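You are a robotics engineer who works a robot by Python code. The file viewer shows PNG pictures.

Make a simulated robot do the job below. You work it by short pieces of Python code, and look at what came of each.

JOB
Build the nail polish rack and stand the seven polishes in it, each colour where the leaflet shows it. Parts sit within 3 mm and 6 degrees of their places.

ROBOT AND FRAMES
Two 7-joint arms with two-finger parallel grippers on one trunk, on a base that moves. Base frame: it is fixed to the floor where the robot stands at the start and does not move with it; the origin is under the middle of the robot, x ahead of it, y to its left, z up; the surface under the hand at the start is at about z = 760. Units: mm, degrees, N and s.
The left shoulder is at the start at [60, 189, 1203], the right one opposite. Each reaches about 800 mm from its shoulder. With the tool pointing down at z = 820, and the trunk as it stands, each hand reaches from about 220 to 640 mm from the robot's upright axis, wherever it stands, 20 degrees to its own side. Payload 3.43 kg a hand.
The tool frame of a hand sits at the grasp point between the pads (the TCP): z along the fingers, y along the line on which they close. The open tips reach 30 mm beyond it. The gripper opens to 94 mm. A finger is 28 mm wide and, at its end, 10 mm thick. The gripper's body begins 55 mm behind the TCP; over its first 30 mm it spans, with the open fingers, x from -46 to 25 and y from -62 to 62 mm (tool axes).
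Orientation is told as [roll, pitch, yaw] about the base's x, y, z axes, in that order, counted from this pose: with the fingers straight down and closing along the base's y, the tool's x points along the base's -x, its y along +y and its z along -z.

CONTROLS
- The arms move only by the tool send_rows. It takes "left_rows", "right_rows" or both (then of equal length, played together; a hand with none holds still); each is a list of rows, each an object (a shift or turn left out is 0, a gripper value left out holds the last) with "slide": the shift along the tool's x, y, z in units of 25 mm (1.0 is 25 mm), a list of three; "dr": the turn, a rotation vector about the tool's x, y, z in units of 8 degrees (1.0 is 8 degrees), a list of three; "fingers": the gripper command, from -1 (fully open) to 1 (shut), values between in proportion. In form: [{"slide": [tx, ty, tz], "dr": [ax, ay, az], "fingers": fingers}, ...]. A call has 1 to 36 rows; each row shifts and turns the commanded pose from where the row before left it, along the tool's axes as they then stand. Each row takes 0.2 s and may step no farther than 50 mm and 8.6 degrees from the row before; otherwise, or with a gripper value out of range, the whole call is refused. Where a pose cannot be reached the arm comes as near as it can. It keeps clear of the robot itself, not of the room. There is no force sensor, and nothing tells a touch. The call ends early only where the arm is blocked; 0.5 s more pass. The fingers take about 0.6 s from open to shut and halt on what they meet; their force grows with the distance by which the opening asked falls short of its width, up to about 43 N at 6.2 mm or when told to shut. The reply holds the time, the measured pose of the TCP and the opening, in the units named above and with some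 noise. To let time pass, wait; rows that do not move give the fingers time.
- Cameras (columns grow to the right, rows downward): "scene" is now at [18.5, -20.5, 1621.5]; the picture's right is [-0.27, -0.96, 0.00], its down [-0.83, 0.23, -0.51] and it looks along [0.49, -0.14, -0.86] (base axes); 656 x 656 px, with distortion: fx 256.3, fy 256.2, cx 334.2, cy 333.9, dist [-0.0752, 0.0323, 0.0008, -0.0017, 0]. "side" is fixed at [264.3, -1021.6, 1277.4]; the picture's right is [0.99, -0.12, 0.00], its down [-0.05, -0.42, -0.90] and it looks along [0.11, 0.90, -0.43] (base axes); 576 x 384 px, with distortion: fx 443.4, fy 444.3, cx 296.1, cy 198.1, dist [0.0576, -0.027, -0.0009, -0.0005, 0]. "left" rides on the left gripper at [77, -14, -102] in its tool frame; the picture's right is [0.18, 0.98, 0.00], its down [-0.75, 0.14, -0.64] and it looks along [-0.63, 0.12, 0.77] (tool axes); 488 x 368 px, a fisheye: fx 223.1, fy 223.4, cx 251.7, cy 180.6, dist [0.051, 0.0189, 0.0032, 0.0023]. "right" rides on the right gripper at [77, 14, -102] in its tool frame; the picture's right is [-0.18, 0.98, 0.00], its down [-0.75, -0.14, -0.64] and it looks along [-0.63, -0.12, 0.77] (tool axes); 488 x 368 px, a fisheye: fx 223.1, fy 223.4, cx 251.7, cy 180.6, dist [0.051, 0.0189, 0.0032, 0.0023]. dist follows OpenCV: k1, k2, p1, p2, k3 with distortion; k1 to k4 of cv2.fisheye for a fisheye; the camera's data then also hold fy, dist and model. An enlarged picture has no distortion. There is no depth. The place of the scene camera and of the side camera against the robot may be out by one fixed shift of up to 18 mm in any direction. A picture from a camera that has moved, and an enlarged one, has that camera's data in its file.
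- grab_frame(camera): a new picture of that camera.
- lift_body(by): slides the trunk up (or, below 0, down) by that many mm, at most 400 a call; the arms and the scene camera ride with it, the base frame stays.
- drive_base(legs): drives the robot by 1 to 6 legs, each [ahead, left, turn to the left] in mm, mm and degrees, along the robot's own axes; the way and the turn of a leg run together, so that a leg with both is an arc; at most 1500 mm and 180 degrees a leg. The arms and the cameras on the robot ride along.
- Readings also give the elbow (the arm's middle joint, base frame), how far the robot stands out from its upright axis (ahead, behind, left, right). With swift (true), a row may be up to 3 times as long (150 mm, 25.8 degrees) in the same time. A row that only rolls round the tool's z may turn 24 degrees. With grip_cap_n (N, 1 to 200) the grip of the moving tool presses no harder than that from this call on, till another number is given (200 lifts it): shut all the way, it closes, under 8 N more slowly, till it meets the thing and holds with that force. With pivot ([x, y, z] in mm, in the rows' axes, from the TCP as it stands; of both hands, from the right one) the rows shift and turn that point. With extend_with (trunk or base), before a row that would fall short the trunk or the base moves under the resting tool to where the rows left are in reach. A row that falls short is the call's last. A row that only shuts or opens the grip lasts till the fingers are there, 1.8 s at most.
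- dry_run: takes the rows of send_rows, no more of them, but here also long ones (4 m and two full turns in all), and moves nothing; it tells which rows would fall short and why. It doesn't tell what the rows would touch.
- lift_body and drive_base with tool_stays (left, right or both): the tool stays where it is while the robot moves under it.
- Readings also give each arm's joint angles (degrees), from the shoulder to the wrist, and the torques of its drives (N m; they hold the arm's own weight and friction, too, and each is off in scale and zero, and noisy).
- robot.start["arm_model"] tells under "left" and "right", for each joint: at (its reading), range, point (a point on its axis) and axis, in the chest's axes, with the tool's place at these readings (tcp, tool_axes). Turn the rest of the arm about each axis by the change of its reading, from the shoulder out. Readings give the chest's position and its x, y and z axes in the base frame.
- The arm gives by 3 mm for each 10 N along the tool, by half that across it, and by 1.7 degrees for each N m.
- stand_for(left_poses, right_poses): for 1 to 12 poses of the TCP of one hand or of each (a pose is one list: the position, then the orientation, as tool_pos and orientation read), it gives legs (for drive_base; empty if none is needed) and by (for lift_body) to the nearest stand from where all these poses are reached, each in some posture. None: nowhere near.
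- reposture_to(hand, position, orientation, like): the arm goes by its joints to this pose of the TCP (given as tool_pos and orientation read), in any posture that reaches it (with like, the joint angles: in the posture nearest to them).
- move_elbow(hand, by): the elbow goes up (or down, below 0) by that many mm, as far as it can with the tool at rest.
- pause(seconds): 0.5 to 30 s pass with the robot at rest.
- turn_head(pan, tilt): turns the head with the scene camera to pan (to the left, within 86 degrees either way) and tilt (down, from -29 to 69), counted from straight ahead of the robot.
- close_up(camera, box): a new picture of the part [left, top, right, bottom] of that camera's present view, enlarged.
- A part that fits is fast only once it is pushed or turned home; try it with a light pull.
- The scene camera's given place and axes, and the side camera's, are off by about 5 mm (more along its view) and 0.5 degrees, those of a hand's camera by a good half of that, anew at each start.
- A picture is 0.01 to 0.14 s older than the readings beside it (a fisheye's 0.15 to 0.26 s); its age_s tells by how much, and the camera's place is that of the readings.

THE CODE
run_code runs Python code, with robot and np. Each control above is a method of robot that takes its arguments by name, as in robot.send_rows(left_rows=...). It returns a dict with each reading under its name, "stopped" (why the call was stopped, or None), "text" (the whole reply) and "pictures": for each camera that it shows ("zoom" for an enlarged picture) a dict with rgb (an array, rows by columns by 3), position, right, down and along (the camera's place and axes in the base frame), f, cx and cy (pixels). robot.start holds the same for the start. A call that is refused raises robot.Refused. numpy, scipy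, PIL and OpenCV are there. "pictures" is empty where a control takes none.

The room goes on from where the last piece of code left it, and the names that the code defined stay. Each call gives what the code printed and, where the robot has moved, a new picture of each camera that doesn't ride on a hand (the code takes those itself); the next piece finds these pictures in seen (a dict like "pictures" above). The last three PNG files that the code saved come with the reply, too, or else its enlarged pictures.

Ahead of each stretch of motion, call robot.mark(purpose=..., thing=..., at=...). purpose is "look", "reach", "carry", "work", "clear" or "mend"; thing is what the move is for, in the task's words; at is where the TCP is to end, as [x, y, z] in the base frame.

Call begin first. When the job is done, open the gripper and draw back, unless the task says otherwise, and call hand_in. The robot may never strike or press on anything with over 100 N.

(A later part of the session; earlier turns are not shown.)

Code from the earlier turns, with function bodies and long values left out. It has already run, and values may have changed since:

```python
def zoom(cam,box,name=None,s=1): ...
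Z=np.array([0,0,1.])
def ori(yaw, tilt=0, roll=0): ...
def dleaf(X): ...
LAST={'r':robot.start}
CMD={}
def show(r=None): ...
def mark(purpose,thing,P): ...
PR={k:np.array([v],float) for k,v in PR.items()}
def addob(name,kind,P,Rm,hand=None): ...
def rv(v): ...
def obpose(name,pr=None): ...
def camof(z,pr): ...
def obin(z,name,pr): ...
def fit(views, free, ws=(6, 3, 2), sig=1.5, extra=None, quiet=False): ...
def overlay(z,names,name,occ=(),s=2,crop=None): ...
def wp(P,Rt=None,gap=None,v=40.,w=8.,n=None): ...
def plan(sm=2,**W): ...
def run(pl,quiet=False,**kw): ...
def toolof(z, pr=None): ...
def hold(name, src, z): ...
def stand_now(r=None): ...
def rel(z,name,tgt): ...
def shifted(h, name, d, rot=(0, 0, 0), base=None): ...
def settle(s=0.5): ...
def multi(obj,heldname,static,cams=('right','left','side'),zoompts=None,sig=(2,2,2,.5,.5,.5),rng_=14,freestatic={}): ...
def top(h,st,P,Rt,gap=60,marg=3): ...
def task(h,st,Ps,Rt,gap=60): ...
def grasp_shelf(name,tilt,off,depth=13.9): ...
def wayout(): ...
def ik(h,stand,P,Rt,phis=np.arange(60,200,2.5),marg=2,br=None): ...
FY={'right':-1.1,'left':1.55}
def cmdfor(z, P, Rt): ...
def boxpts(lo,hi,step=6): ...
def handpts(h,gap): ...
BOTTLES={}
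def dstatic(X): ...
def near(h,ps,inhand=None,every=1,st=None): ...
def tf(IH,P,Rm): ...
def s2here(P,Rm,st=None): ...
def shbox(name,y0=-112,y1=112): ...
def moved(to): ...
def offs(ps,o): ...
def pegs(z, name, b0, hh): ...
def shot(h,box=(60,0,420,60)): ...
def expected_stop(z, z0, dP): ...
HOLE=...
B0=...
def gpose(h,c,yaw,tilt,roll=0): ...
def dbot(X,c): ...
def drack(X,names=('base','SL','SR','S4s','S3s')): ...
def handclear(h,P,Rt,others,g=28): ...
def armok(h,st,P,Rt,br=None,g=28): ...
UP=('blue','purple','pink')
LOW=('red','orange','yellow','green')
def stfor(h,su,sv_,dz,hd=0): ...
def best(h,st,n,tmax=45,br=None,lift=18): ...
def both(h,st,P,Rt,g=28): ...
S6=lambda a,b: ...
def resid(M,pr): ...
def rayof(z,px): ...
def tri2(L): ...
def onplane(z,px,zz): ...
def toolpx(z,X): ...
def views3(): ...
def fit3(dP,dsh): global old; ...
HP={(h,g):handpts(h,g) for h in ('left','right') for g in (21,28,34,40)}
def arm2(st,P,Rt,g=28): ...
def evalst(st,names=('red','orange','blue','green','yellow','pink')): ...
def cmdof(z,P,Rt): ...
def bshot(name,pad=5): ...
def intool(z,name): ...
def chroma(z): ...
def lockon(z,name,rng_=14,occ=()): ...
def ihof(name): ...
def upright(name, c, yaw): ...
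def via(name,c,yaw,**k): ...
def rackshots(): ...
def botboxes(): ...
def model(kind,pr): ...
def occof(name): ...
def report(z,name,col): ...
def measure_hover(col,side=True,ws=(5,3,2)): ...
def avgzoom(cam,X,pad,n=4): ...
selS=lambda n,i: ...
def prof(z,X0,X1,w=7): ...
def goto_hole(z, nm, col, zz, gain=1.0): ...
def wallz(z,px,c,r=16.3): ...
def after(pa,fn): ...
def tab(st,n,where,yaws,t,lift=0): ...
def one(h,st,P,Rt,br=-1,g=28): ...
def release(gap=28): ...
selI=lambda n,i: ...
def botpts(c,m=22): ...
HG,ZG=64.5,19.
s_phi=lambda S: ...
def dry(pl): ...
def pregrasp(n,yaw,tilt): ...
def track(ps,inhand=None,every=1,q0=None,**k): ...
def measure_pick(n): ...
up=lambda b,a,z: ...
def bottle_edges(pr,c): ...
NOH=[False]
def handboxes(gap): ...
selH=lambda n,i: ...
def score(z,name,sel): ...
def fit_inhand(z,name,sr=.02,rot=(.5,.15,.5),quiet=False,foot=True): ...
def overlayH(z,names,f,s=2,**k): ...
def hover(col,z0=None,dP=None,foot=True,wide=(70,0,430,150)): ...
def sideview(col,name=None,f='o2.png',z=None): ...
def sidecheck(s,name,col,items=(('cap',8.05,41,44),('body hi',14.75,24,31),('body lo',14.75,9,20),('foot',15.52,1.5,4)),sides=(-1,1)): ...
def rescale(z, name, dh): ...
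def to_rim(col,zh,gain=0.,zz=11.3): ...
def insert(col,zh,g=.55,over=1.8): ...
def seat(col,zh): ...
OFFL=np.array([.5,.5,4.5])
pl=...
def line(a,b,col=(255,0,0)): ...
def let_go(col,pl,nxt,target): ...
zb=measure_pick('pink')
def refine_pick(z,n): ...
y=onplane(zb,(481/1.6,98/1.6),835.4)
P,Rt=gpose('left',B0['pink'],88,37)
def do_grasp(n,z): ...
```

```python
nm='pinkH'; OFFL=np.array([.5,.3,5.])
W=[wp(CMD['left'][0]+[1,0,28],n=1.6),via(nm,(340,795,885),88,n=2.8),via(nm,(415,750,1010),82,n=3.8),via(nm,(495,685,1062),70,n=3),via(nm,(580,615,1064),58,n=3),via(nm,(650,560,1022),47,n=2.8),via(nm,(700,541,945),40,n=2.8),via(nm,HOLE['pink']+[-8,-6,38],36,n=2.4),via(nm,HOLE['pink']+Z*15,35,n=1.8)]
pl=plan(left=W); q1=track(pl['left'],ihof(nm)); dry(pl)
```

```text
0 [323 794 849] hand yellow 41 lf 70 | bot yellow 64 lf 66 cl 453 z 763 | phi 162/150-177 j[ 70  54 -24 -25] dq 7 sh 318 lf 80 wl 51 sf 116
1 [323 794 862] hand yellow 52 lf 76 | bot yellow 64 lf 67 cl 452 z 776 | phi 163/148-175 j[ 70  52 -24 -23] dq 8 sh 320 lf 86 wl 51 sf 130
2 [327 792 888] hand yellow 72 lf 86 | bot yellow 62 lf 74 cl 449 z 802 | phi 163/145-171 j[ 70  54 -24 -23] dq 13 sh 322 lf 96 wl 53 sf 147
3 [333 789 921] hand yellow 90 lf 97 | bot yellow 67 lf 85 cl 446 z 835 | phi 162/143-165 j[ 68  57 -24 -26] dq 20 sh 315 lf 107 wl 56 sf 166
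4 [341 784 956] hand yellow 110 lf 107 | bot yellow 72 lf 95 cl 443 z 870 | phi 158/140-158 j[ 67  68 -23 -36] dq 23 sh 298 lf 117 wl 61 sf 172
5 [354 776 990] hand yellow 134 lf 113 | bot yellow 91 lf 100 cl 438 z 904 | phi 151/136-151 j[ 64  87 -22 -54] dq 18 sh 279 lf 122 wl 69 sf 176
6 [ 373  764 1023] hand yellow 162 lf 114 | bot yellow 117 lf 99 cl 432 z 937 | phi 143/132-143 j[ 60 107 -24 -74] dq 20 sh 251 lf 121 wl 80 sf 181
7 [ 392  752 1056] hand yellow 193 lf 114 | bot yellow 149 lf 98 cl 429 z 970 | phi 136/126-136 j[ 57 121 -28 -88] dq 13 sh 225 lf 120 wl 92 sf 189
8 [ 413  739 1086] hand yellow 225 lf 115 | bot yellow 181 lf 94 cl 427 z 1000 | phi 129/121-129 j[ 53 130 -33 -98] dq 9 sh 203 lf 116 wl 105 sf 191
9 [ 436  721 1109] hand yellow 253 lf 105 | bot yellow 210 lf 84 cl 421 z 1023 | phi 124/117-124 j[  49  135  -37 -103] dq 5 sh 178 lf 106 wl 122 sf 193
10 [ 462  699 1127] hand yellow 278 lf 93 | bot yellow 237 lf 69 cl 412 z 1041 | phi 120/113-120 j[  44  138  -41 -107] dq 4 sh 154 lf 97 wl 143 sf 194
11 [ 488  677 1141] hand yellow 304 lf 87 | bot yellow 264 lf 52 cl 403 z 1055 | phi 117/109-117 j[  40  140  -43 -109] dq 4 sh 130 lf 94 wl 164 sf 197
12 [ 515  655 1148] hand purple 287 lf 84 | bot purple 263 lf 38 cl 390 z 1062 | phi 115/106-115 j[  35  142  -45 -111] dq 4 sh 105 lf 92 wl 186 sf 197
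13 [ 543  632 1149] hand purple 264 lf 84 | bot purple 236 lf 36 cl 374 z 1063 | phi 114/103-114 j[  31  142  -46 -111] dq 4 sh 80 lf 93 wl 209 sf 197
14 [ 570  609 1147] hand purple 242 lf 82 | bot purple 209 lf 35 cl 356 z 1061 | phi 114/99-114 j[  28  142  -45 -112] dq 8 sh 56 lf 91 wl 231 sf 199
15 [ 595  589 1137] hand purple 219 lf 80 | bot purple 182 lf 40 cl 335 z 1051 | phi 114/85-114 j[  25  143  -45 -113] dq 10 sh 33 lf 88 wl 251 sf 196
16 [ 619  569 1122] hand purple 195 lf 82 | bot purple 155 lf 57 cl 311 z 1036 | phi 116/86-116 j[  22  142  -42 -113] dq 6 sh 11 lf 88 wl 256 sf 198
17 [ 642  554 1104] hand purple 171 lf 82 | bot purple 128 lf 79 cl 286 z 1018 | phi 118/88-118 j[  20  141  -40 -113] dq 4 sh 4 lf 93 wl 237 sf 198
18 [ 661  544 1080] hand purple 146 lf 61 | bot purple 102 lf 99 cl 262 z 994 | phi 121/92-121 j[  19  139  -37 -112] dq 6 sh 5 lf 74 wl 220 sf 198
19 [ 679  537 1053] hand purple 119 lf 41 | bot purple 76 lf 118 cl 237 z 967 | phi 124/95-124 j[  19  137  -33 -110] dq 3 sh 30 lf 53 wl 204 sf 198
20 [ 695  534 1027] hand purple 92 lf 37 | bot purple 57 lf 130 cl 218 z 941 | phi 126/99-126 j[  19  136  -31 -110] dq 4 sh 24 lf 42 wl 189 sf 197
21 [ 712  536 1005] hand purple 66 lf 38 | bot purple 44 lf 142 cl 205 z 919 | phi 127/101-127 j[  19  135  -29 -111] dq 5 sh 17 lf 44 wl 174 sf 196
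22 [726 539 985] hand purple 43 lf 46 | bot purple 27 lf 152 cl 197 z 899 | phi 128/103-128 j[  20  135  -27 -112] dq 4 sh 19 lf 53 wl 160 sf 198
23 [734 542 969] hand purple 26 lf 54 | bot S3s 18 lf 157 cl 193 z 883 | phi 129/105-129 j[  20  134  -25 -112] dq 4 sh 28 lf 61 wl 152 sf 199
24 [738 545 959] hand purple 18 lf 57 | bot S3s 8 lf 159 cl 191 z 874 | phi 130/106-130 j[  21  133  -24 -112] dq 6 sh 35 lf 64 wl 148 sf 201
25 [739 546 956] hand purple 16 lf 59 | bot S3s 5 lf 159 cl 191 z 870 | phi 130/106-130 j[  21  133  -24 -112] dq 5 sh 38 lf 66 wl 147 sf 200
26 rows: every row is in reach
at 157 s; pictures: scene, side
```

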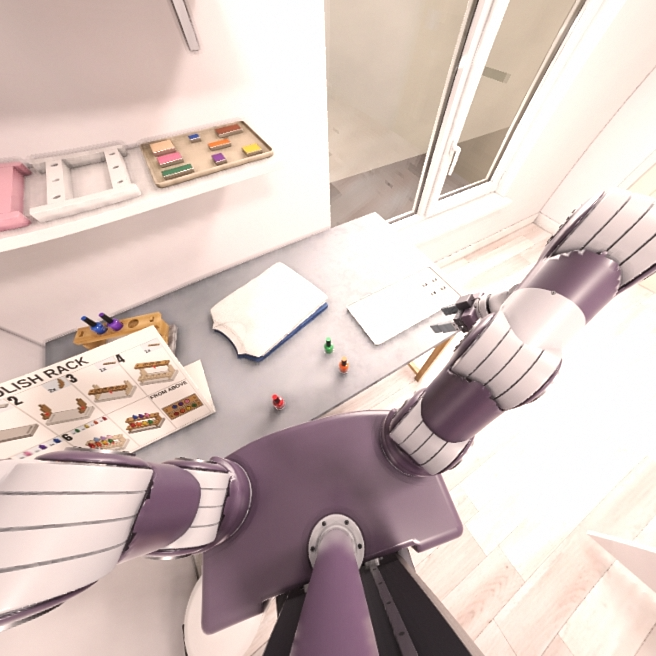

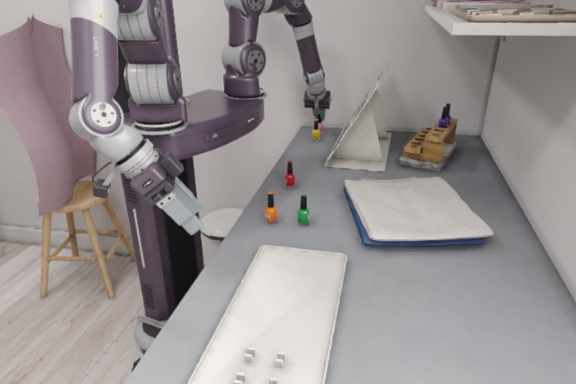

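```python
W=[wp(CMD['left'][0]+[1,0,28],n=1.6),via(nm,(345,785,865),90,n=2.4),via(nm,(400,640,885),80,n=3.8),via(nm,(425,460,888),62,n=4.5),via(nm,(490,360,890),50,n=3.1),via(nm,(640,365,892),42,n=3.9),via(nm,(718,465,892),37,n=3.3),via(nm,HOLE['pink']+[-5,-16,32],35,n=2.5),via(nm,HOLE['pink']+Z*15.5,35,n=1.6)]
pl=plan(left=W); q1=track(pl['left'],ihof(nm)); dry(pl)
```

```text
0 [323 794 849] hand yellow 41 lf 70 | bot yellow 64 lf 66 cl 453 z 762 | phi 162/150-177 j[ 70  54 -24 -25] dq 7 sh 318 lf 80 wl 51 sf 116
1 [324 793 862] hand yellow 52 lf 76 | bot yellow 64 lf 67 cl 452 z 776 | phi 163/148-175 j[ 70  53 -24 -23] dq 8 sh 320 lf 86 wl 51 sf 129
2 [328 790 886] hand yellow 69 lf 83 | bot yellow 60 lf 72 cl 447 z 800 | phi 164/145-171 j[ 69  53 -25 -22] dq 15 sh 320 lf 93 wl 55 sf 149
3 [337 782 917] hand yellow 82 lf 90 | bot yellow 61 lf 79 cl 438 z 831 | phi 163/144-166 j[ 66  59 -25 -25] dq 19 sh 310 lf 100 wl 63 sf 165
4 [348 766 942] hand yellow 88 lf 93 | bot yellow 53 lf 82 cl 422 z 856 | phi 161/143-162 j[ 63  68 -25 -31] dq 15 sh 291 lf 103 wl 79 sf 165
5 [361 737 955] hand yellow 87 lf 89 | bot yellow 45 lf 76 cl 393 z 869 | phi 160/145-161 j[ 57  74 -26 -34] dq 6 sh 279 lf 98 wl 108 sf 154
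6 [374 699 961] hand yellow 91 lf 81 | bot yellow 48 lf 66 cl 355 z 875 | phi 161/147-162 j[ 50  77 -28 -33] dq 7 sh 270 lf 87 wl 145 sf 140
7 [388 662 966] hand yellow 107 lf 73 | bot yellow 68 lf 55 cl 317 z 880 | phi 162/148-162 j[ 42  81 -30 -31] dq 8 sh 261 lf 77 wl 182 sf 129
8 [399 623 970] hand yellow 132 lf 67 | bot yellow 97 lf 46 cl 279 z 884 | phi 162/150-162 j[ 34  87 -32 -31] dq 8 sh 252 lf 68 wl 220 sf 119
9 [405 584 971] hand yellow 159 lf 61 | bot yellow 129 lf 39 cl 242 z 885 | phi 162/151-162 j[ 25  91 -33 -32] dq 8 sh 248 lf 62 wl 258 sf 111
10 [410 545 972] hand yellow 187 lf 56 | bot yellow 163 lf 34 cl 206 z 886 | phi 162/152-162 j[ 16  96 -35 -31] dq 9 sh 246 lf 57 wl 297 sf 107
11 [415 505 972] hand red 181 lf 51 | bot yellow 199 lf 28 cl 171 z 887 | phi 162/152-162 j[  7 101 -36 -31] dq 9 sh 245 lf 52 wl 335 sf 111
12 [421 467 973] hand red 163 lf 45 | bot S4s 215 lf 21 cl 139 z 887 | phi 162/151-162 j[ -2 105 -38 -30] dq 8 sh 242 lf 46 wl 374 sf 115
13 [434 432 974] hand red 154 lf 32 | bot red 197 lf 9 cl 112 z 888 | phi 160/149-160 j[ -9 110 -39 -33] dq 6 sh 234 lf 33 wl 371 sf 131
14 [453 399 974] hand red 151 lf 18 | bot red 184 lf 0 cl 93 z 888 | phi 158/145-158 j[-13 113 -40 -36] dq 6 sh 220 lf 22 wl 370 sf 147
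15 [474 370 975] hand red 155 lf 29 | bot red 180 lf 28 cl 87 z 889 | phi 155/140-155 j[-16 115 -41 -40] dq 6 sh 205 lf 33 wl 372 sf 162
16 [502 354 976] hand red 166 lf 36 | bot S4s 192 lf 44 cl 88 z 890 | phi 152/135-152 j[-16 116 -41 -45] dq 5 sh 185 lf 38 wl 375 sf 186
17 [538 352 976] hand red 184 lf 39 | bot S4s 173 lf 47 cl 88 z 890 | phi 148/128-148 j[-13 117 -41 -52] dq 10 sh 159 lf 40 wl 341 sf 186
18 [576 354 977] hand S3s 179 lf 41 | bot S4s 156 lf 49 cl 89 z 891 | phi 145/118-145 j[-10 118 -39 -59] dq 9 sh 136 lf 40 wl 305 sf 192
19 [612 357 977] hand S3s 156 lf 33 | bot S3s 134 lf 65 cl 89 z 891 | phi 141/114-141 j[ -7 120 -39 -66] dq 9 sh 113 lf 40 wl 270 sf 195
20 [643 373 977] hand S3s 132 lf 38 | bot S3s 106 lf 81 cl 90 z 891 | phi 138/110-138 j[ -3 121 -37 -74] dq 7 sh 87 lf 40 wl 241 sf 197
21 [667 401 977] hand S3s 109 lf 32 | bot S3s 73 lf 97 cl 96 z 891 | phi 136/106-136 j[  1 122 -35 -80] dq 6 sh 67 lf 38 wl 217 sf 198
22 [690 431 977] hand S3s 86 lf 40 | bot S3s 42 lf 118 cl 110 z 891 | phi 134/105-134 j[  6 124 -32 -88] dq 7 sh 49 lf 49 wl 196 sf 200
23 [709 461 977] hand SR 72 lf 55 | bot SR 23 lf 136 cl 129 z 891 | phi 132/105-132 j[ 10 127 -30 -95] dq 7 sh 37 lf 60 wl 177 sf 199
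24 [721 490 975] hand SR 66 lf 49 | bot SR 18 lf 147 cl 150 z 890 | phi 131/105-131 j[  14  129  -28 -101] dq 6 sh 30 lf 53 wl 165 sf 201
25 [730 517 973] hand purple 50 lf 49 | bot SR 18 lf 154 cl 171 z 887 | phi 130/104-130 j[  18  132  -26 -107] dq 6 sh 27 lf 56 wl 156 sf 201
26 [735 535 966] hand purple 30 lf 55 | bot S3s 15 lf 158 cl 185 z 880 | phi 129/105-129 j[  20  134  -25 -112] dq 10 sh 30 lf 62 wl 150 sf 198
27 [738 543 959] hand purple 19 lf 58 | bot S3s 8 lf 159 cl 189 z 873 | phi 130/106-130 j[  21  133  -24 -112] dq 10 sh 35 lf 65 wl 148 sf 201
28 [739 546 957] hand purple 16 lf 59 | bot S3s 5 lf 160 cl 191 z 871 | phi 130/106-130 j[  21  133  -24 -112] dq 3 sh 37 lf 65 wl 147 sf 200
29 rows: every row is in reach
at 157 s; pictures: scene, side
```

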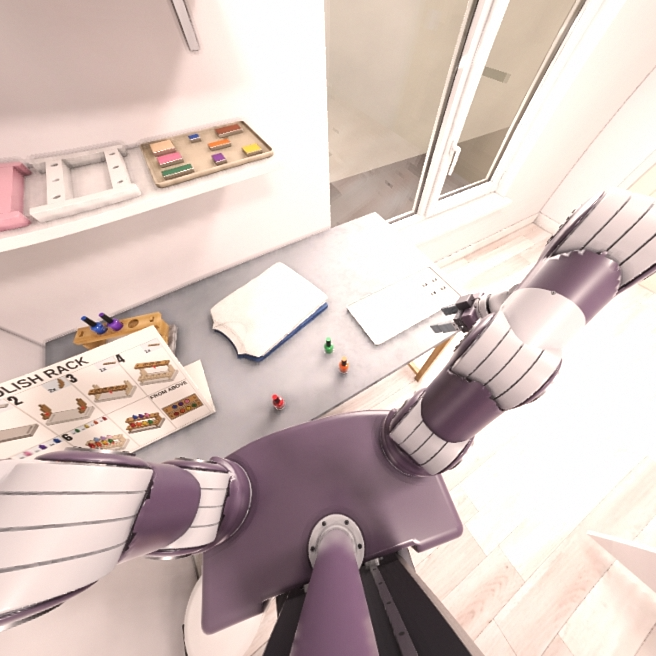

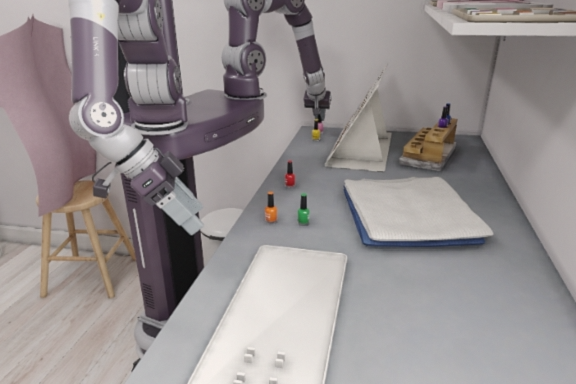

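```python
W=[wp(CMD['left'][0]+[1,0,28],n=1.6),via(nm,(345,785,865),90,n=2.4),via(nm,(392,640,888),80,n=3.8),via(nm,(408,440,895),62,n=5),via(nm,(462,348,895),52,n=2.8),via(nm,(645,352,892),43,n=4.7),via(nm,(718,465,892),37,n=3.5),via(nm,HOLE['pink']+[-5,-16,32],35,n=2.5),via(nm,HOLE['pink']+Z*15.5,35,n=1.6)]
pl=plan(left=W); q1=track(pl['left'][9:25],ihof(nm)); dry(pl)
```

```text
0 [395 582 975] hand yellow 159 lf 72 | bot yellow 127 lf 50 cl 244 z 889 | phi 157/152-162 j[ 25  99 -34 -41] dq 49 sh 255 lf 73 wl 261 sf 101
1 [398 542 976] hand yellow 187 lf 69 | bot yellow 161 lf 47 cl 208 z 891 | phi 160/153-162 j[ 15 100 -35 -35] dq 10 sh 255 lf 70 wl 300 sf 97
2 [400 502 978] hand red 180 lf 67 | bot yellow 197 lf 44 cl 175 z 892 | phi 161/153-161 j[  5 104 -37 -32] dq 10 sh 255 lf 67 wl 339 sf 97
3 [403 462 979] hand red 163 lf 64 | bot red 211 lf 40 cl 145 z 893 | phi 161/152-161 j[ -5 110 -39 -31] dq 9 sh 254 lf 64 wl 373 sf 99
4 [411 425 980] hand red 154 lf 56 | bot red 182 lf 32 cl 120 z 894 | phi 160/150-160 j[-13 114 -41 -32] dq 7 sh 250 lf 57 wl 368 sf 112
5 [426 391 980] hand red 151 lf 45 | bot red 163 lf 24 cl 100 z 894 | phi 158/146-158 j[-18 117 -42 -34] dq 5 sh 239 lf 49 wl 363 sf 125
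6 [445 360 980] hand red 153 lf 54 | bot red 155 lf 39 cl 93 z 894 | phi 155/142-155 j[-21 120 -44 -38] dq 7 sh 225 lf 59 wl 364 sf 140
7 [472 342 980] hand red 161 lf 53 | bot red 167 lf 55 cl 92 z 894 | phi 153/137-153 j[-21 120 -44 -42] dq 15 sh 205 lf 58 wl 372 sf 164
8 [508 339 980] hand red 174 lf 51 | bot red 196 lf 59 cl 92 z 894 | phi 150/131-150 j[-17 119 -43 -47] dq 6 sh 177 lf 53 wl 369 sf 188
9 [547 340 979] hand red 193 lf 50 | bot S4s 179 lf 58 cl 91 z 893 | phi 146/123-146 j[-14 120 -42 -55] dq 14 sh 151 lf 52 wl 332 sf 188
10 [585 341 978] hand S3s 182 lf 50 | bot S3s 163 lf 63 cl 90 z 892 | phi 142/116-142 j[-11 121 -42 -62] dq 9 sh 129 lf 52 wl 295 sf 190
11 [622 346 978] hand S3s 159 lf 47 | bot S3s 139 lf 80 cl 90 z 892 | phi 139/111-139 j[ -8 122 -41 -68] dq 8 sh 103 lf 53 wl 260 sf 196
12 [650 365 977] hand S3s 136 lf 50 | bot S3s 111 lf 91 cl 90 z 892 | phi 137/107-137 j[ -4 123 -39 -74] dq 9 sh 79 lf 51 wl 233 sf 200
13 [671 395 977] hand S3s 111 lf 39 | bot S3s 76 lf 102 cl 94 z 891 | phi 135/105-135 j[  1 123 -36 -81] dq 14 sh 63 lf 44 wl 213 sf 199
14 [692 428 977] hand S3s 87 lf 42 | bot S3s 44 lf 120 cl 108 z 891 | phi 134/105-134 j[  6 124 -32 -87] dq 10 sh 48 lf 50 wl 194 sf 202
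15 [709 459 977] hand SR 72 lf 55 | bot SR 23 lf 136 cl 128 z 891 | phi 132/105-132 j[ 10 127 -30 -95] dq 7 sh 36 lf 61 wl 177 sf 200
30 rows: every row is in reach
at 157 s; pictures: scene, side
```

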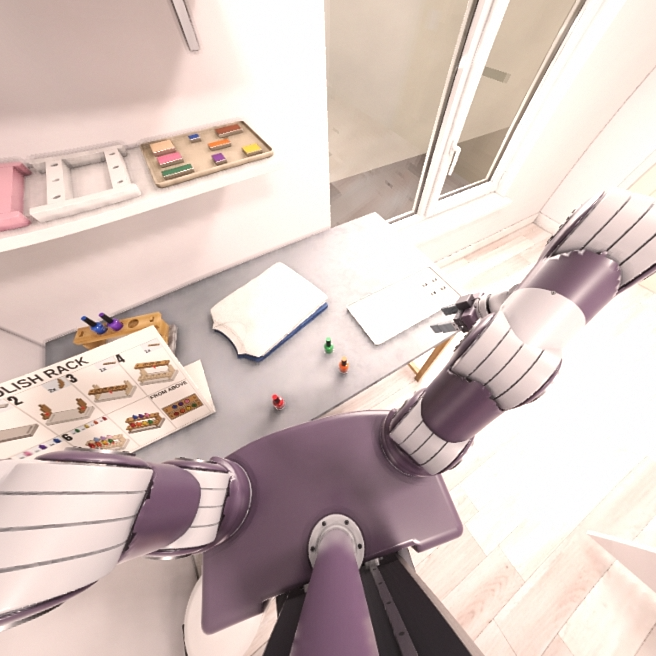

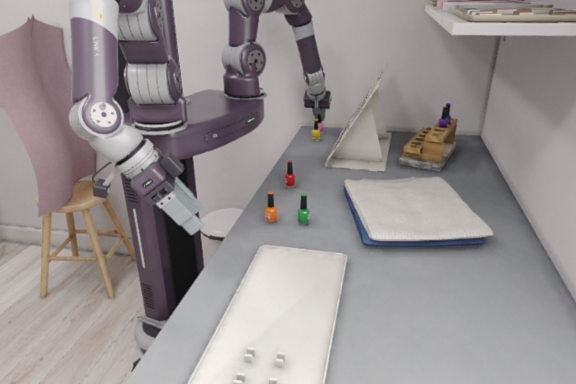

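```python
W[3]=via(nm,(404,430,895),62,n=5.2); W[4]=via(nm,(456,342,895),52,n=2.7); W[5]['n']=4.8
pl=plan(left=W); track(pl['left'][12:17],ihof(nm))
mark('carry','pink polish',upright(nm,HOLE['pink'],35)[0]+OFFL)
run(pl); settle()
zh=hover('pink'); s_=sideview('pink',nm,z=zh); sidecheck(s_,'bw','pink')
```

```text
0 [398 474 979] hand red 167 lf 68 | bot red 219 lf 44 cl 155 z 893 | phi 157/153-161 j[ -2 113 -41 -37] dq 73 sh 257 lf 68 wl 367 sf 95
1 [402 436 980] hand red 155 lf 64 | bot red 187 lf 41 cl 129 z 894 | phi 159/151-160 j[-11 116 -42 -33] dq 12 sh 257 lf 65 wl 368 sf 102
2 [412 401 980] hand red 151 lf 54 | bot red 163 lf 32 cl 108 z 894 | phi 159/148-159 j[-18 118 -43 -32] dq 12 sh 250 lf 57 wl 363 sf 115
3 [429 369 980] hand red 151 lf 56 | bot red 150 lf 37 cl 95 z 894 | phi 157/144-157 j[-21 120 -44 -35] dq 5 sh 238 lf 60 wl 363 sf 126
4 [450 344 980] hand red 156 lf 63 | bot red 150 lf 55 cl 92 z 894 | phi 154/140-154 j[-23 121 -44 -39] dq 7 sh 222 lf 68 wl 366 sf 145
t 163.9 stopped None stand [  40.9  256.8  -15.  -112.8]
  left [739.2 547.  954.2] gap 14.6 j [21.2, 46.5, 6.7, 76.9, 133.7, -23.7, -112.2] phi 130.1  err [ 0.3  1.2 -2.3] rot [-0.24 -0.04  0.24]
  right [ 247.3 -241.4  924.5] gap 63.0 j [60.8, 28.8, 13.7, 112.2, -127.3, -45.4, 35.8] phi 154.7  err [-0.2  0.3 -0.1] rot [-0.08  0.18  0.1 ]
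["left joints allow a turn about the tool's z of: [60.0, -300.0]"]
med res [('le', 'base', 215, 0.27), ('le', 'SL', 15, 0.69), ('le', 'SR', 66, 0.33), ('le', 'S4s', 333, 0.25), ('le', 'S3s', 200, 0.29), ('le', 'S3s', 318, 0.31)]
ob.pinkH [38.61  1.51 71.65  0.32 -0.05 -0.25] +- [0.08 0.11 0.24 0.38 0.14 0.44]
med res [('le', 'pinkH', 132, 0.3), ('le', 'pinkH', 19, 0.53)]
pinkH foot - hole floor (b,a,z) [ 0.64  0.16 16.36] lean [-0.41  0.23]
cmd - tool [-0.02  0.13  4.06]
cap -1 [126 126 127 128 127 109  76  51  40  36  33]
cap 1 [23 24 27 31 46 71 73 44 21 19 21]
body hi -1 [110 110 110 109 123 149 162 160 155 151 149]
body hi 1 [125 125 126 131 137 127  92  64  63  67  68]
body lo -1 [108 108 107 105 107 128 154 155 146 145 146]
body lo 1 [124 127 133 133 112  73  50  49  53  54  54]
foot -1 [ 90  90  89  94 120 150 154 143 136 131 128]
foot 1 [119 124 128 131 122  86  44  31  36  38  39]
at 164 s; pictures: scene, side, o1.png, o2.png
```

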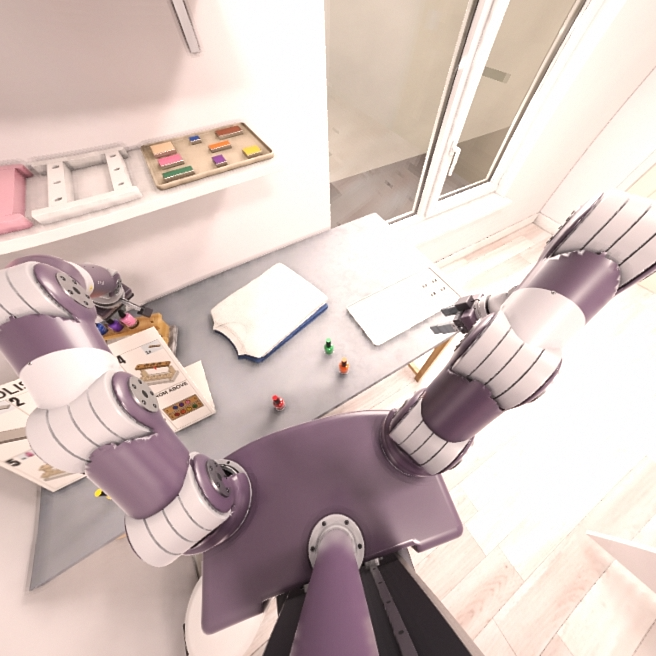

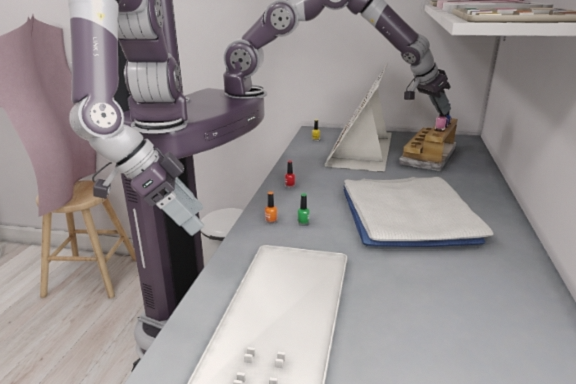

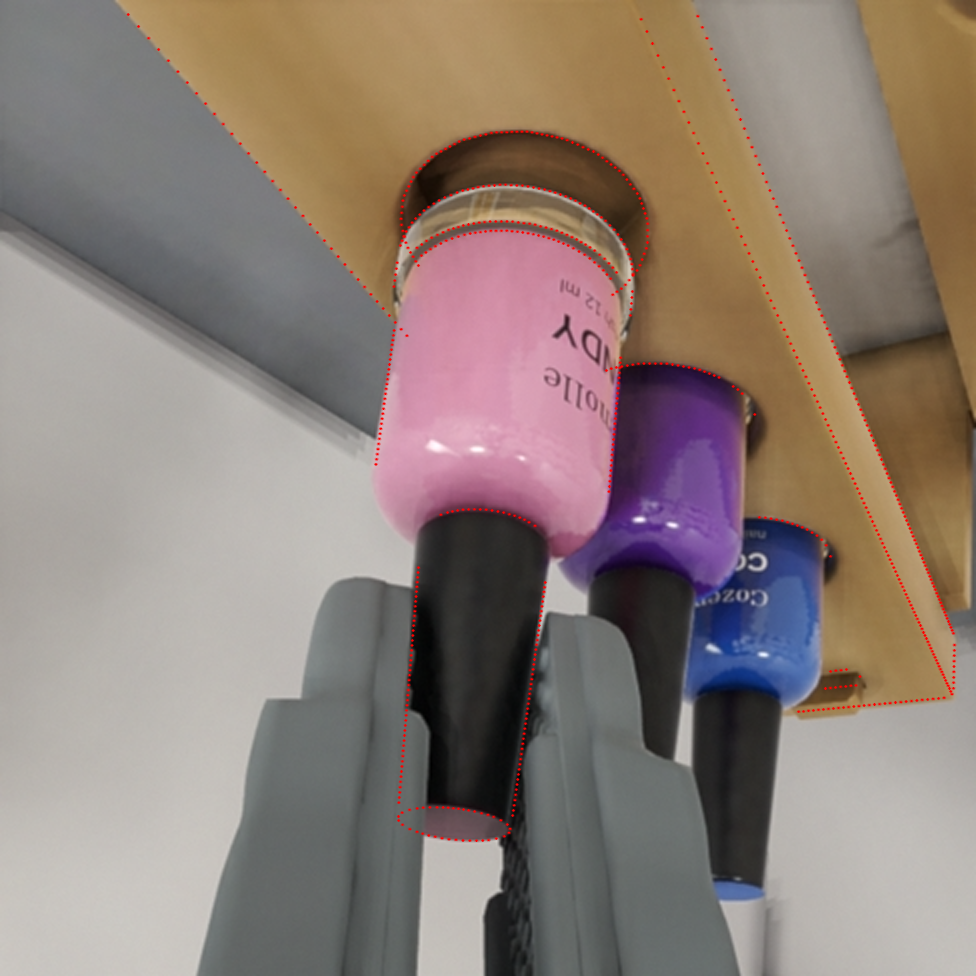

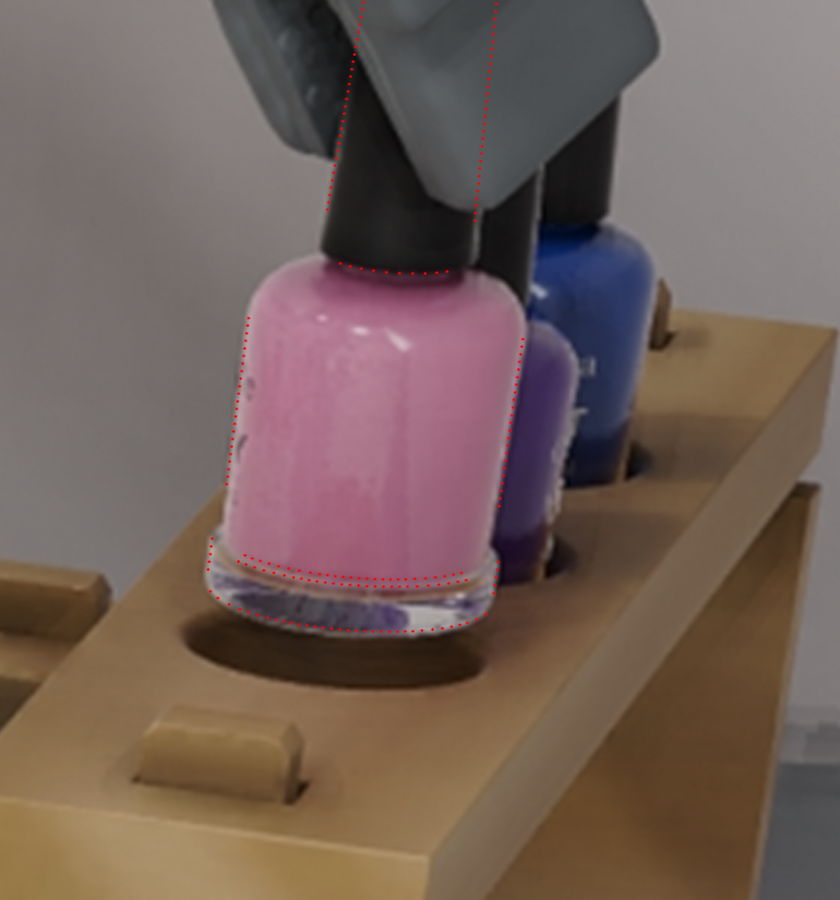

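```python
def insert(col,zh,g=.55,over=1.8):
    nm=col+'H'; P=obin(zh,nm,PR)[0]; d=HOLE[col]-P; c0,R0=CMD['left']; c0=c0.copy()
    l=np.r_[d[:2]*g,0]; Pn=c0+l+Z*(d[2]-over)
    mark('carry',col+' polish',Pn)
    run(plan(sm=0,left=[wp(c0+l-Z*max(0,-d[2]-12),R0,n=1),wp(c0+l+Z*(d[2]+7),n=1),wp(Pn,n=2)]),quiet=True); settle(); show()
    return Pn-c0+Z*over
dP=insert('pink',zh,g=.6); zh=hover('pink',zh,dP,foot=False); s_=sideview('pink',nm,z=zh)
```

```text
["left joints allow a turn about the tool's z of: [60.0, -300.0]"]
t 165.9 stopped None stand [  40.4  256.5  -15.  -112.1]
  left [739.  547.  938.7] gap 14.6 j [21.3, 47.5, 8.2, 76.4, 130.1, -22.1, -108.7] phi 132.1  err [0.5 1.2 0.3] rot [-0.11  0.05 -0.14]
  right [ 248.  -241.8  924.6] gap 63.0 j [60.7, 28.8, 13.7, 112.2, -127.3, -45.3, 35.9] phi 154.7  err [ 0.5 -0.   0. ] rot [-0.08  0.18  0.  ]
med res [('le', 'base', 226, 0.21), ('le', 'SL', 15, 0.29), ('le', 'SR', 75, 0.3), ('le', 'S4s', 346, 0.28), ('le', 'S3s', 190, 0.36), ('le', 'S3s', 313, 0.26)]
ob.pinkH [38.64  1.5  71.56  0.39 -0.14 -0.3 ] +- [0.26 0.15 0.34 0.35 0.36 0.38]
med res [('le', 'pinkH', 53, 0.45)]
pinkH foot - hole floor (b,a,z) [-0.25  0.29  0.04] lean [-0.61  0.07]
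cmd - tool [ 0.59 -0.17  2.3 ]
at 166 s; pictures: scene, side, o1.png, o2.png
```

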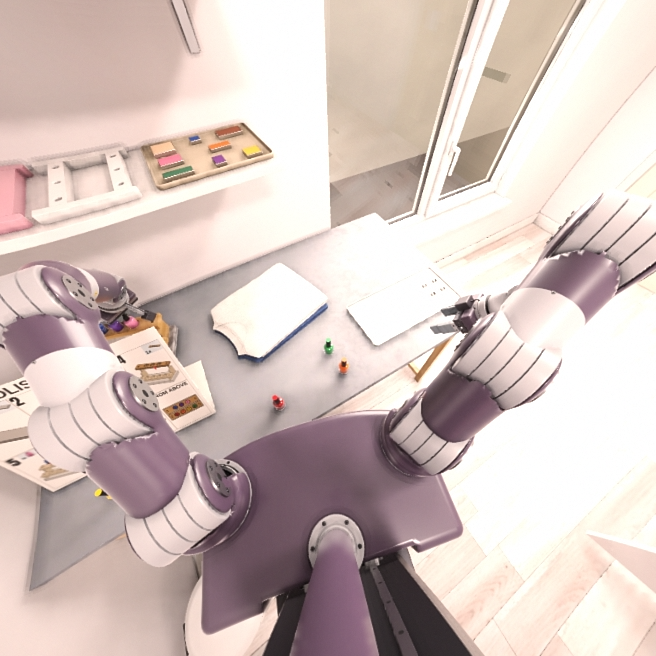

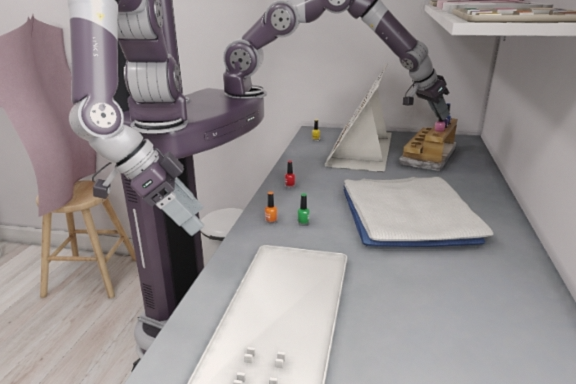

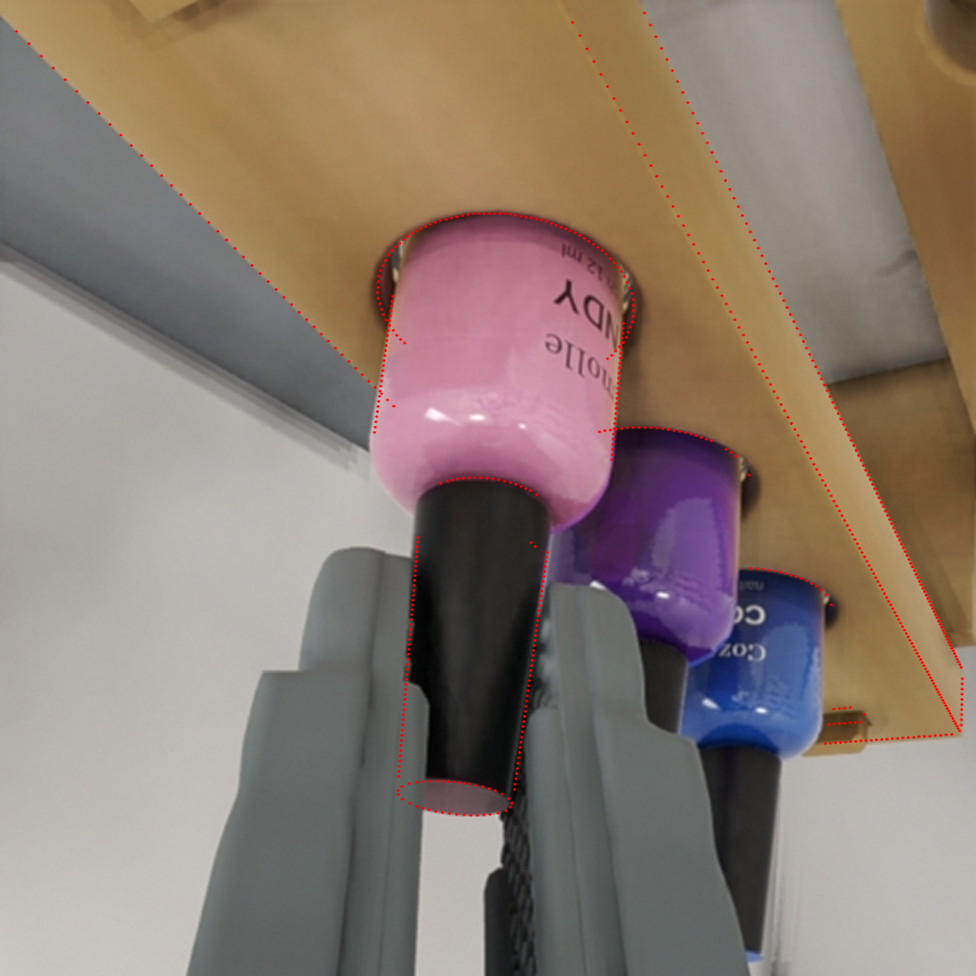

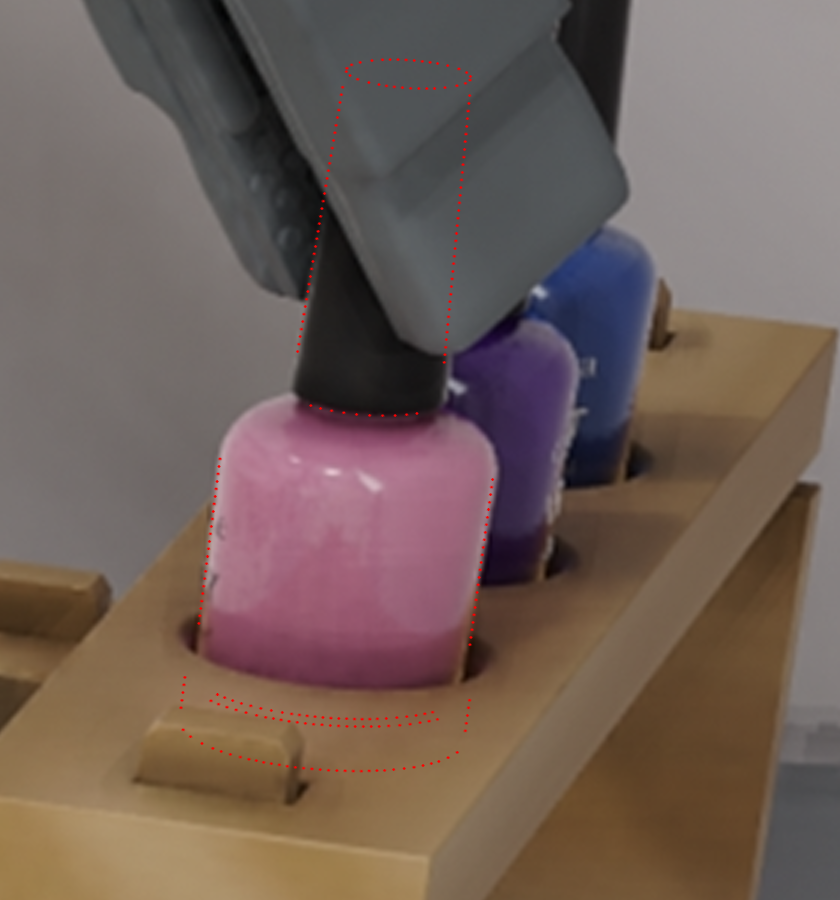

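```python
seat('pink',zh)
zoom('scene',(150,375,220,435),'o1.png',1.3)
HP={(h,g):handpts(h,g) for h in ('left','right') for g in (15,21,24,28,34,40)}
ys=(40,45,50,55,60,65,70,75)
print(ys)
for hg in (64.5,67):
  HG=hg
  for n in LOW:
    oth=[BOTTLES[k] for k in UP]+[HOLE[k] for k in LOW[:LOW.index(n)]]
    for t in (15,20,25):
        o=[]
        for y in ys:
            P,Rt=gpose('left',HOLE[n]-Z*1.5,y,t); X=HP['left',24]@Rt.T+P; body=(HP['left',24][:,2]<-52)
            o.append('%2d,%2d/%-3d'%(min(dbot(X[body],c) for c in oth),min([drack(X[~body])]+[dbot(X[~body],c) for c in oth]),dleaf(X).min()))
        print(hg,n,t,' '.join(o))
HG=64.5
```

```text
(40, 45, 50, 55, 60, 65, 70, 75)
64.5 red 15 19, 6/62  17, 7/70  14, 7/79  10, 8/82   9, 8/84  10, 9/86  10,11/87   9,11/90 
64.5 red 20 20, 6/55  17, 7/64  13, 7/74   9, 8/77   5, 8/80   4, 9/83   7,11/85   8,11/88 
64.5 red 25 20, 7/47  16, 7/56  12, 7/66   8, 8/72   4, 9/75   0,10/79   2,11/83   6,10/86 
64.5 orange 15 19, 6/51  17, 7/59  14, 7/68  10, 8/71   9, 8/73  10, 9/74  11,11/76   9,11/78 
64.5 orange 20 20, 6/44  17, 6/53  13, 7/62   9, 7/66   4, 8/68   4, 9/71   7,11/74   8,11/76 
64.5 orange 25 20, 7/35  16, 7/45  12, 7/55   8, 8/61   4, 9/64   0,10/68   2,11/71   6,10/74 
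64.5 yellow 15 19, 6/39  17, 7/47  16, 7/56  14, 8/59  13, 8/61  11, 9/63  10,10/65   9,11/67 
64.5 yellow 20 21, 6/33  19, 6/41  17, 7/51  15, 7/54  13, 8/56  11, 9/60   9,11/62   8,11/65 
64.5 yellow 25 24, 7/24  21, 7/33  19, 7/43  16, 8/49  14, 9/52  11,10/56   9,11/60   7,10/63 
64.5 green 15 33, 6/27  32, 7/36  32, 7/45  32, 7/48  31, 8/49  27, 9/52  24,10/53  21,11/55 
64.5 green 20 39, 6/21  38, 6/30  37, 7/39  36, 7/42  36, 8/45  32, 9/48  28,11/51  25,11/53 
64.5 green 25 46, 7/12  44, 7/22  43, 7/32  42, 8/37  41, 9/41  38,10/45  33,11/48  29,10/51 
67 red 15 21, 7/62  19, 7/70  15, 7/79  12, 8/82  11, 9/84  12,10/86  13,11/88  11,11/90 
67 red 20 21, 7/56  18, 7/65  14, 8/74  10, 8/77   6, 9/79   6,10/83   8,11/85  10,11/88 
67 red 25 21, 8/47  18, 8/56  13, 8/66   9, 9/72   4,10/75   0,10/79   2,11/83   7,11/86 
67 orange 15 21, 7/50  18, 7/59  15, 7/68  12, 8/71  10, 9/72  12,10/75  13,11/77  12,11/79 
67 orange 20 21, 7/44  18, 7/53  14, 8/63   9, 8/65   6, 9/68   5,10/71   8,11/74  11,11/77 
67 orange 25 21, 8/36  17, 8/45  13, 8/55   9, 9/60   4,10/64   0,10/68   2,11/72   7,11/75 
67 yellow 15 21, 7/39  20, 7/47  18, 7/56  17, 8/59  15, 9/61  14,10/63  12,11/65  11,11/67 
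67 yellow 20 23, 7/33  21, 7/42  19, 8/51  17, 8/54  15, 9/56  13,10/59  11,11/63  10,11/65 
67 yellow 25 26, 8/24  23, 8/34  21, 8/44  19, 9/49  16,10/52  14,10/56  11,11/60   9,11/63 
67 green 15 35, 7/27  34, 7/36  34, 7/45  34, 8/48  32, 9/49  29,10/52  26,11/54  23,11/56 
67 green 20 41, 7/21  40, 7/30  39, 8/40  38, 8/42  38, 9/45  34,10/48  30,11/51  26,11/54 
67 green 25 47, 8/13  46, 8/22  44, 8/32  43, 9/37  42,10/41  39,10/44  35,11/49  31,11/52
at 166 s; pictures: o1.png
```

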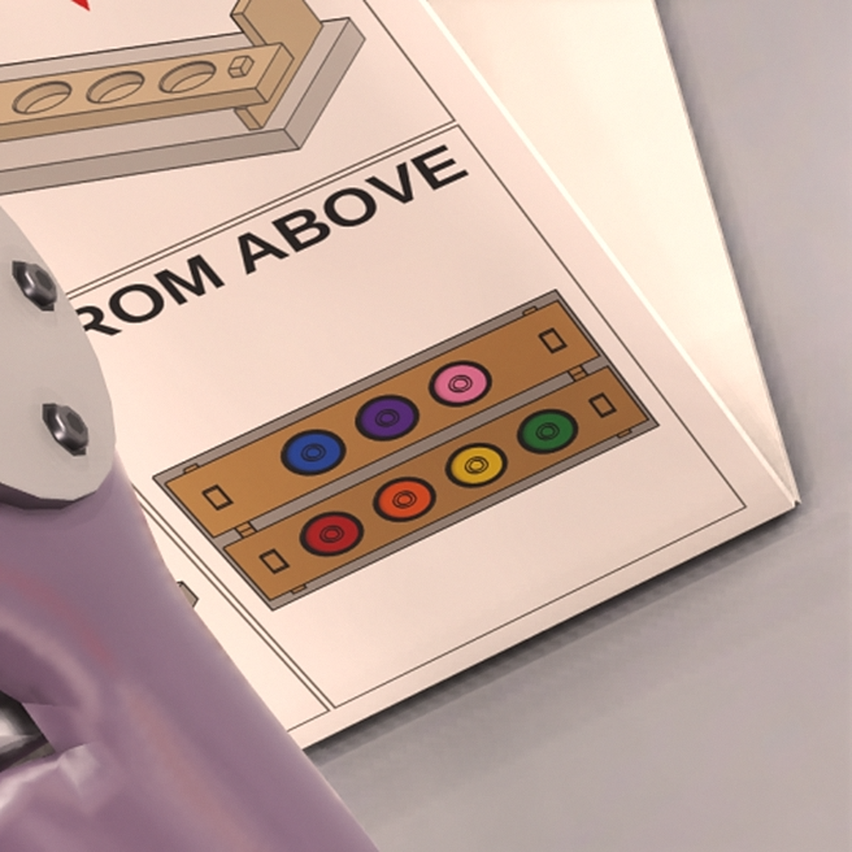

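```python
HG=66.; st=stand_now()
for n,y,t in (('red',47,20),('red',47,23),('red',42,20),('orange',47,20),('yellow',52,20),('green',60,20)):
    for l in (0,16,30): print(n,'PLACE',y,t,l,one('left',st,*gpose('left',HOLE[n]+Z*l+OFFL,y,t),br=1))
for n,ys in (('red',(-120,-105,-90)),('orange',(-30,-10,10,30)),('green',(-20,0,20)),('yellow',(80,100,120,20,0))):
    for y in ys:
        P,Rt=gpose('left',B0[n],y,20); print(n,'pick',y,'+1:',one('left',st,P,Rt,br=1),' -1:',one('left',st,P,Rt,br=-1))
```

```text
red PLACE 47 20 0 phi 110-117 j[-12  45  33] sh 57 lf 64/73 sf 204
red PLACE 47 20 16 phi 110-115 j[-12  47  33] sh 43 lf 73/73 sf 202
red PLACE 47 20 30 phi 110-115 j[-12  47  33] sh 29 lf 72/72 sf 205
red PLACE 47 23 0 phi 107-120 j[-16  40  37] sh 62 lf 54/68 sf 200
red PLACE 47 23 16 phi 107-120 j[-16  40  37] sh 48 lf 69/70 sf 204
red PLACE 47 23 30 phi 107-117 j[-15  43  36] sh 34 lf 69/69 sf 201
red PLACE 42 20 0 phi 110-117 j[-10  44  26] sh 59 lf 63/64 sf 201
red PLACE 42 20 16 phi 110-117 j[-10  44  26] sh 44 lf 64/64 sf 205
red PLACE 42 20 30 phi 110-115 j[-9 47 26] sh 30 lf 63/63 sf 203
orange PLACE 47 20 0 phi 112-125 j[-16  39  41] sh 58 lf 61/61 sf 200
orange PLACE 47 20 16 phi 112-122 j[-15  41  40] sh 45 lf 61/61 sf 198
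orange PLACE 47 20 30 phi 112-122 j[-15  41  40] sh 31 lf 60/60 sf 203
yellow PLACE 52 20 0 phi 112-130 j[-22  36  56] sh 59 lf 59/59 sf 200
yellow PLACE 52 20 16 phi 112-127 j[-21  39  54] sh 47 lf 59/59 sf 197
yellow PLACE 52 20 30 phi 112-125 j[-19  41  53] sh 33 lf 58/58 sf 194
green PLACE 60 20 0 phi 117-132 j[-26  38  73] sh 60 lf 52/52 sf 200
green PLACE 60 20 16 phi 117-130 j[-25  40  71] sh 48 lf 51/51 sf 197
green PLACE 60 20 30 phi 117-127 j[-24  43  70] sh 34 lf 50/50 sf 194
red pick -120 +1: phi 162-187 j[104  21 158] sh 250 lf 83/83 sf 47  -1: phi 162-187 j[-76 -21 -22] sh 250 lf 83/83 sf 47
red pick -105 +1: phi 167-190 j[122  24 155] sh 259 lf 106/106 sf 45  -1: phi 167-190 j[-58 -24 -25] sh 259 lf 106/106 sf 45
red pick -90 +1: phi 172-192 j[138  28 155] sh 269 lf 134/134 sf 34  -1: phi 172-192 j[-42 -28 -25] sh 269 lf 134/134 sf 34
orange pick -30 +1: phi 140-162 j[-80  14 120] sh 389 lf 312/312 sf 20  -1: phi 140-162 j[100 -14 -60] sh 389 lf 312/312 sf 20
orange pick -10 +1: phi 135-160 j[-59  21 121] sh 396 lf 312/312 sf 30  -1: phi 135-160 j[121 -21 -59] sh 396 lf 312/312 sf 30
orange pick 10 +1: phi 130-155 j[-42  30 124] sh 398 lf 312/312 sf 67  -1: phi 130-155 j[138 -30 -56] sh 398 lf 312/312 sf 67
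orange pick 30 +1: phi 137-150 j[-31  40 131] sh 394 lf 312/312 sf 82  -1: phi 122-150 j[149 -40 -49] sh 394 lf 312/312 sf 82
green pick -20 +1: phi 132-157 j[-61  15 101] sh 328 lf 311/311 sf 93  -1: phi 132-157 j[119 -15 -79] sh 328 lf 311/311 sf 93
green pick 0 +1: phi 127-155 j[-49  24 110] sh 332 lf 312/312 sf 105  -1: phi 127-155 j[131 -24 -70] sh 332 lf 312/312 sf 105
green pick 20 +1: phi 130-150 j[-37  34 117] sh 331 lf 312/312 sf 137  -1: phi 122-150 j[143 -34 -63] sh 331 lf 312/312 sf 137
yellow pick 80 +1: phi 155-172 j[-138   14  165] sh 333 lf 69/69 sf 136  -1: phi 155-180 j[ 28 -20   0] sh 320 lf 69/69 sf 136
yellow pick 100 +1: phi 150-175 j[-116   17  167] sh 303 lf 68/68 sf 161  -1: phi 150-177 j[ 58 -19  -6] sh 299 lf 68/68 sf 162
yellow pick 120 +1: phi 147-172 j[-85  19 158] sh 284 lf 54/54 sf 175  -1: phi 147-172 j[ 95 -19 -22] sh 284 lf 54/54 sf 175
yellow pick 20 +1: phi 152-175 j[ 119   17 -167] sh 381 lf 78/78 sf 162  -1: phi 152-177 j[-54 -18   6] sh 377 lf 78/78 sf 162
yellow pick 0 +1: phi 147-172 j[  88   19 -158] sh 388 lf 85/85 sf 178  -1: phi 147-172 j[-92 -19  22] sh 388 lf 85/85 sf 178
at 166 s; pictures: none, as the robot has not moved
```

```python
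OFFL=np.array([.3,.2,4.])
Pp,Rp=pregrasp('red',-108,22)
P,Rt=CMD['left']
pl=after(release(27),lambda:plan(left=[wp(P-Rt[:,2]*30+Z*9,n=2.6),wp((712,480,972),ori(36,36),n=1.8),wp((665,365,968),ori(24,35),gap=36,n=3.2),wp((560,285,955),ori(-14,33),n=4.8),wp((430,245,935),ori(-62,29),n=6),wp(Pp+[22,-8,26],ori(-96,24),n=4.3),wp(Pp,Rp,n=1.9)]))
track(pl['left']); dry(pl)
```

```text
0 [739 546 938] hand pink 0 lf 59 | phi 133/109-133 j[  21  128  -22 -106] dq 11 sh 54 lf 66 wl 144 sf 200
1 [737 545 942] hand pink 2 lf 58 | phi 133/108-133 j[  21  128  -22 -106] dq 2 sh 51 lf 65 wl 145 sf 201
2 [733 542 951] hand pink 3 lf 53 | phi 132/108-132 j[  21  130  -23 -108] dq 10 sh 45 lf 60 wl 150 sf 197
3 [727 537 963] hand pink 6 lf 47 | phi 132/106-132 j[  20  129  -23 -107] dq 5 sh 37 lf 54 wl 155 sf 199
4 [721 521 970] hand pink 17 lf 41 | phi 132/106-132 j[  18  129  -24 -105] dq 2 sh 34 lf 48 wl 161 sf 198
5 [714 494 972] hand pink 32 lf 40 | phi 133/106-133 j[  15  127  -26 -101] dq 4 sh 36 lf 44 wl 168 sf 199
6 [704 461 971] hand pink 61 lf 50 | phi 134/106-135 j[ 11 126 -26 -97] dq 9 sh 44 lf 49 wl 179 sf 196
7 [690 426 970] hand S3s 80 lf 39 | phi 136/107-137 j[  8 123 -25 -94] dq 3 sh 58 lf 47 wl 192 sf 195
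8 [675 391 969] hand S3s 102 lf 31 | phi 138/110-139 j[  4 120 -24 -90] dq 3 sh 73 lf 38 wl 207 sf 194
9 [658 363 967] hand S3s 123 lf 34 | phi 140/114-141 j[  1 117 -22 -89] dq 4 sh 92 lf 39 wl 226 sf 190
10 [638 344 965] hand S3s 142 lf 37 | phi 142/118-145 j[ -1 113 -18 -89] dq 8 sh 114 lf 39 wl 249 sf 182
11 [616 328 962] hand S3s 161 lf 41 | phi 144/122-148 j[ -2 108 -14 -89] dq 6 sh 136 lf 42 wl 273 sf 175
12 [594 311 959] hand S3s 184 lf 49 | phi 145/128-151 j[ -3 105 -10 -91] dq 7 sh 156 lf 49 wl 297 sf 165
13 [573 295 957] hand red 172 lf 57 | phi 146/133-154 j[ -4 102  -6 -94] dq 5 sh 170 lf 59 wl 315 sf 157
14 [552 283 954] hand red 159 lf 64 | phi 147/137-156 j[ -5 101  -2 -99] dq 4 sh 181 lf 67 wl 334 sf 150
15 [530 276 950] hand red 151 lf 69 | phi 148/141-158 j[ -5  90   2 -95] dq 10 sh 192 lf 73 wl 353 sf 144
16 [509 269 947] hand red 147 lf 75 | phi 149/144-161 j[  -5   89    6 -100] dq 5 sh 203 lf 79 wl 373 sf 140
17 [488 263 944] hand red 145 lf 83 | phi 150/146-163 j[  -5   85   10 -104] dq 3 sh 215 lf 88 wl 379 sf 128
18 [466 256 941] hand red 137 lf 92 | phi 152/148-164 j[  -5   86   14 -112] dq 7 sh 227 lf 98 wl 379 sf 118
19 [445 250 937] hand red 117 lf 102 | phi 154/150-166 j[  -5   85   17 -118] dq 6 sh 240 lf 109 wl 380 sf 111
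20 [425 249 934] hand red 96 lf 110 | phi 157/152-167 j[  -5   86   19 -126] dq 8 sh 253 lf 117 wl 378 sf 106
21 [405 253 929] hand red 77 lf 114 | phi 160/153-169 j[  -4   84   21 -133] dq 7 sh 263 lf 121 wl 379 sf 105
22 [386 259 925] hand red 60 lf 119 | phi 163/155-170 j[  -4   82   23 -140] dq 6 sh 269 lf 126 wl 379 sf 93
23 [367 265 921] hand red 48 lf 121 | phi 166/157-171 j[  -3   80   24 -147] dq 6 sh 276 lf 130 wl 378 sf 78
24 [350 271 914] hand red 41 lf 119 | phi 169/158-173 j[  -3   79   24 -153] dq 6 sh 283 lf 127 wl 379 sf 65
25 [336 275 903] hand red 31 lf 113 | phi 172/160-176 j[  -4   78   23 -160] dq 6 sh 287 lf 122 wl 380 sf 56
26 [328 278 894] hand red 25 lf 108 | phi 175/161-179 j[  -4   81   23 -167] dq 7 sh 284 lf 117 wl 383 sf 50
27 [325 279 890] hand red 22 lf 107 | phi 176/162-180 j[  -4   82   22 -169] dq 2 sh 282 lf 115 wl 383 sf 46
28 rows: every row is in reach
at 166 s; pictures: scene, side
```

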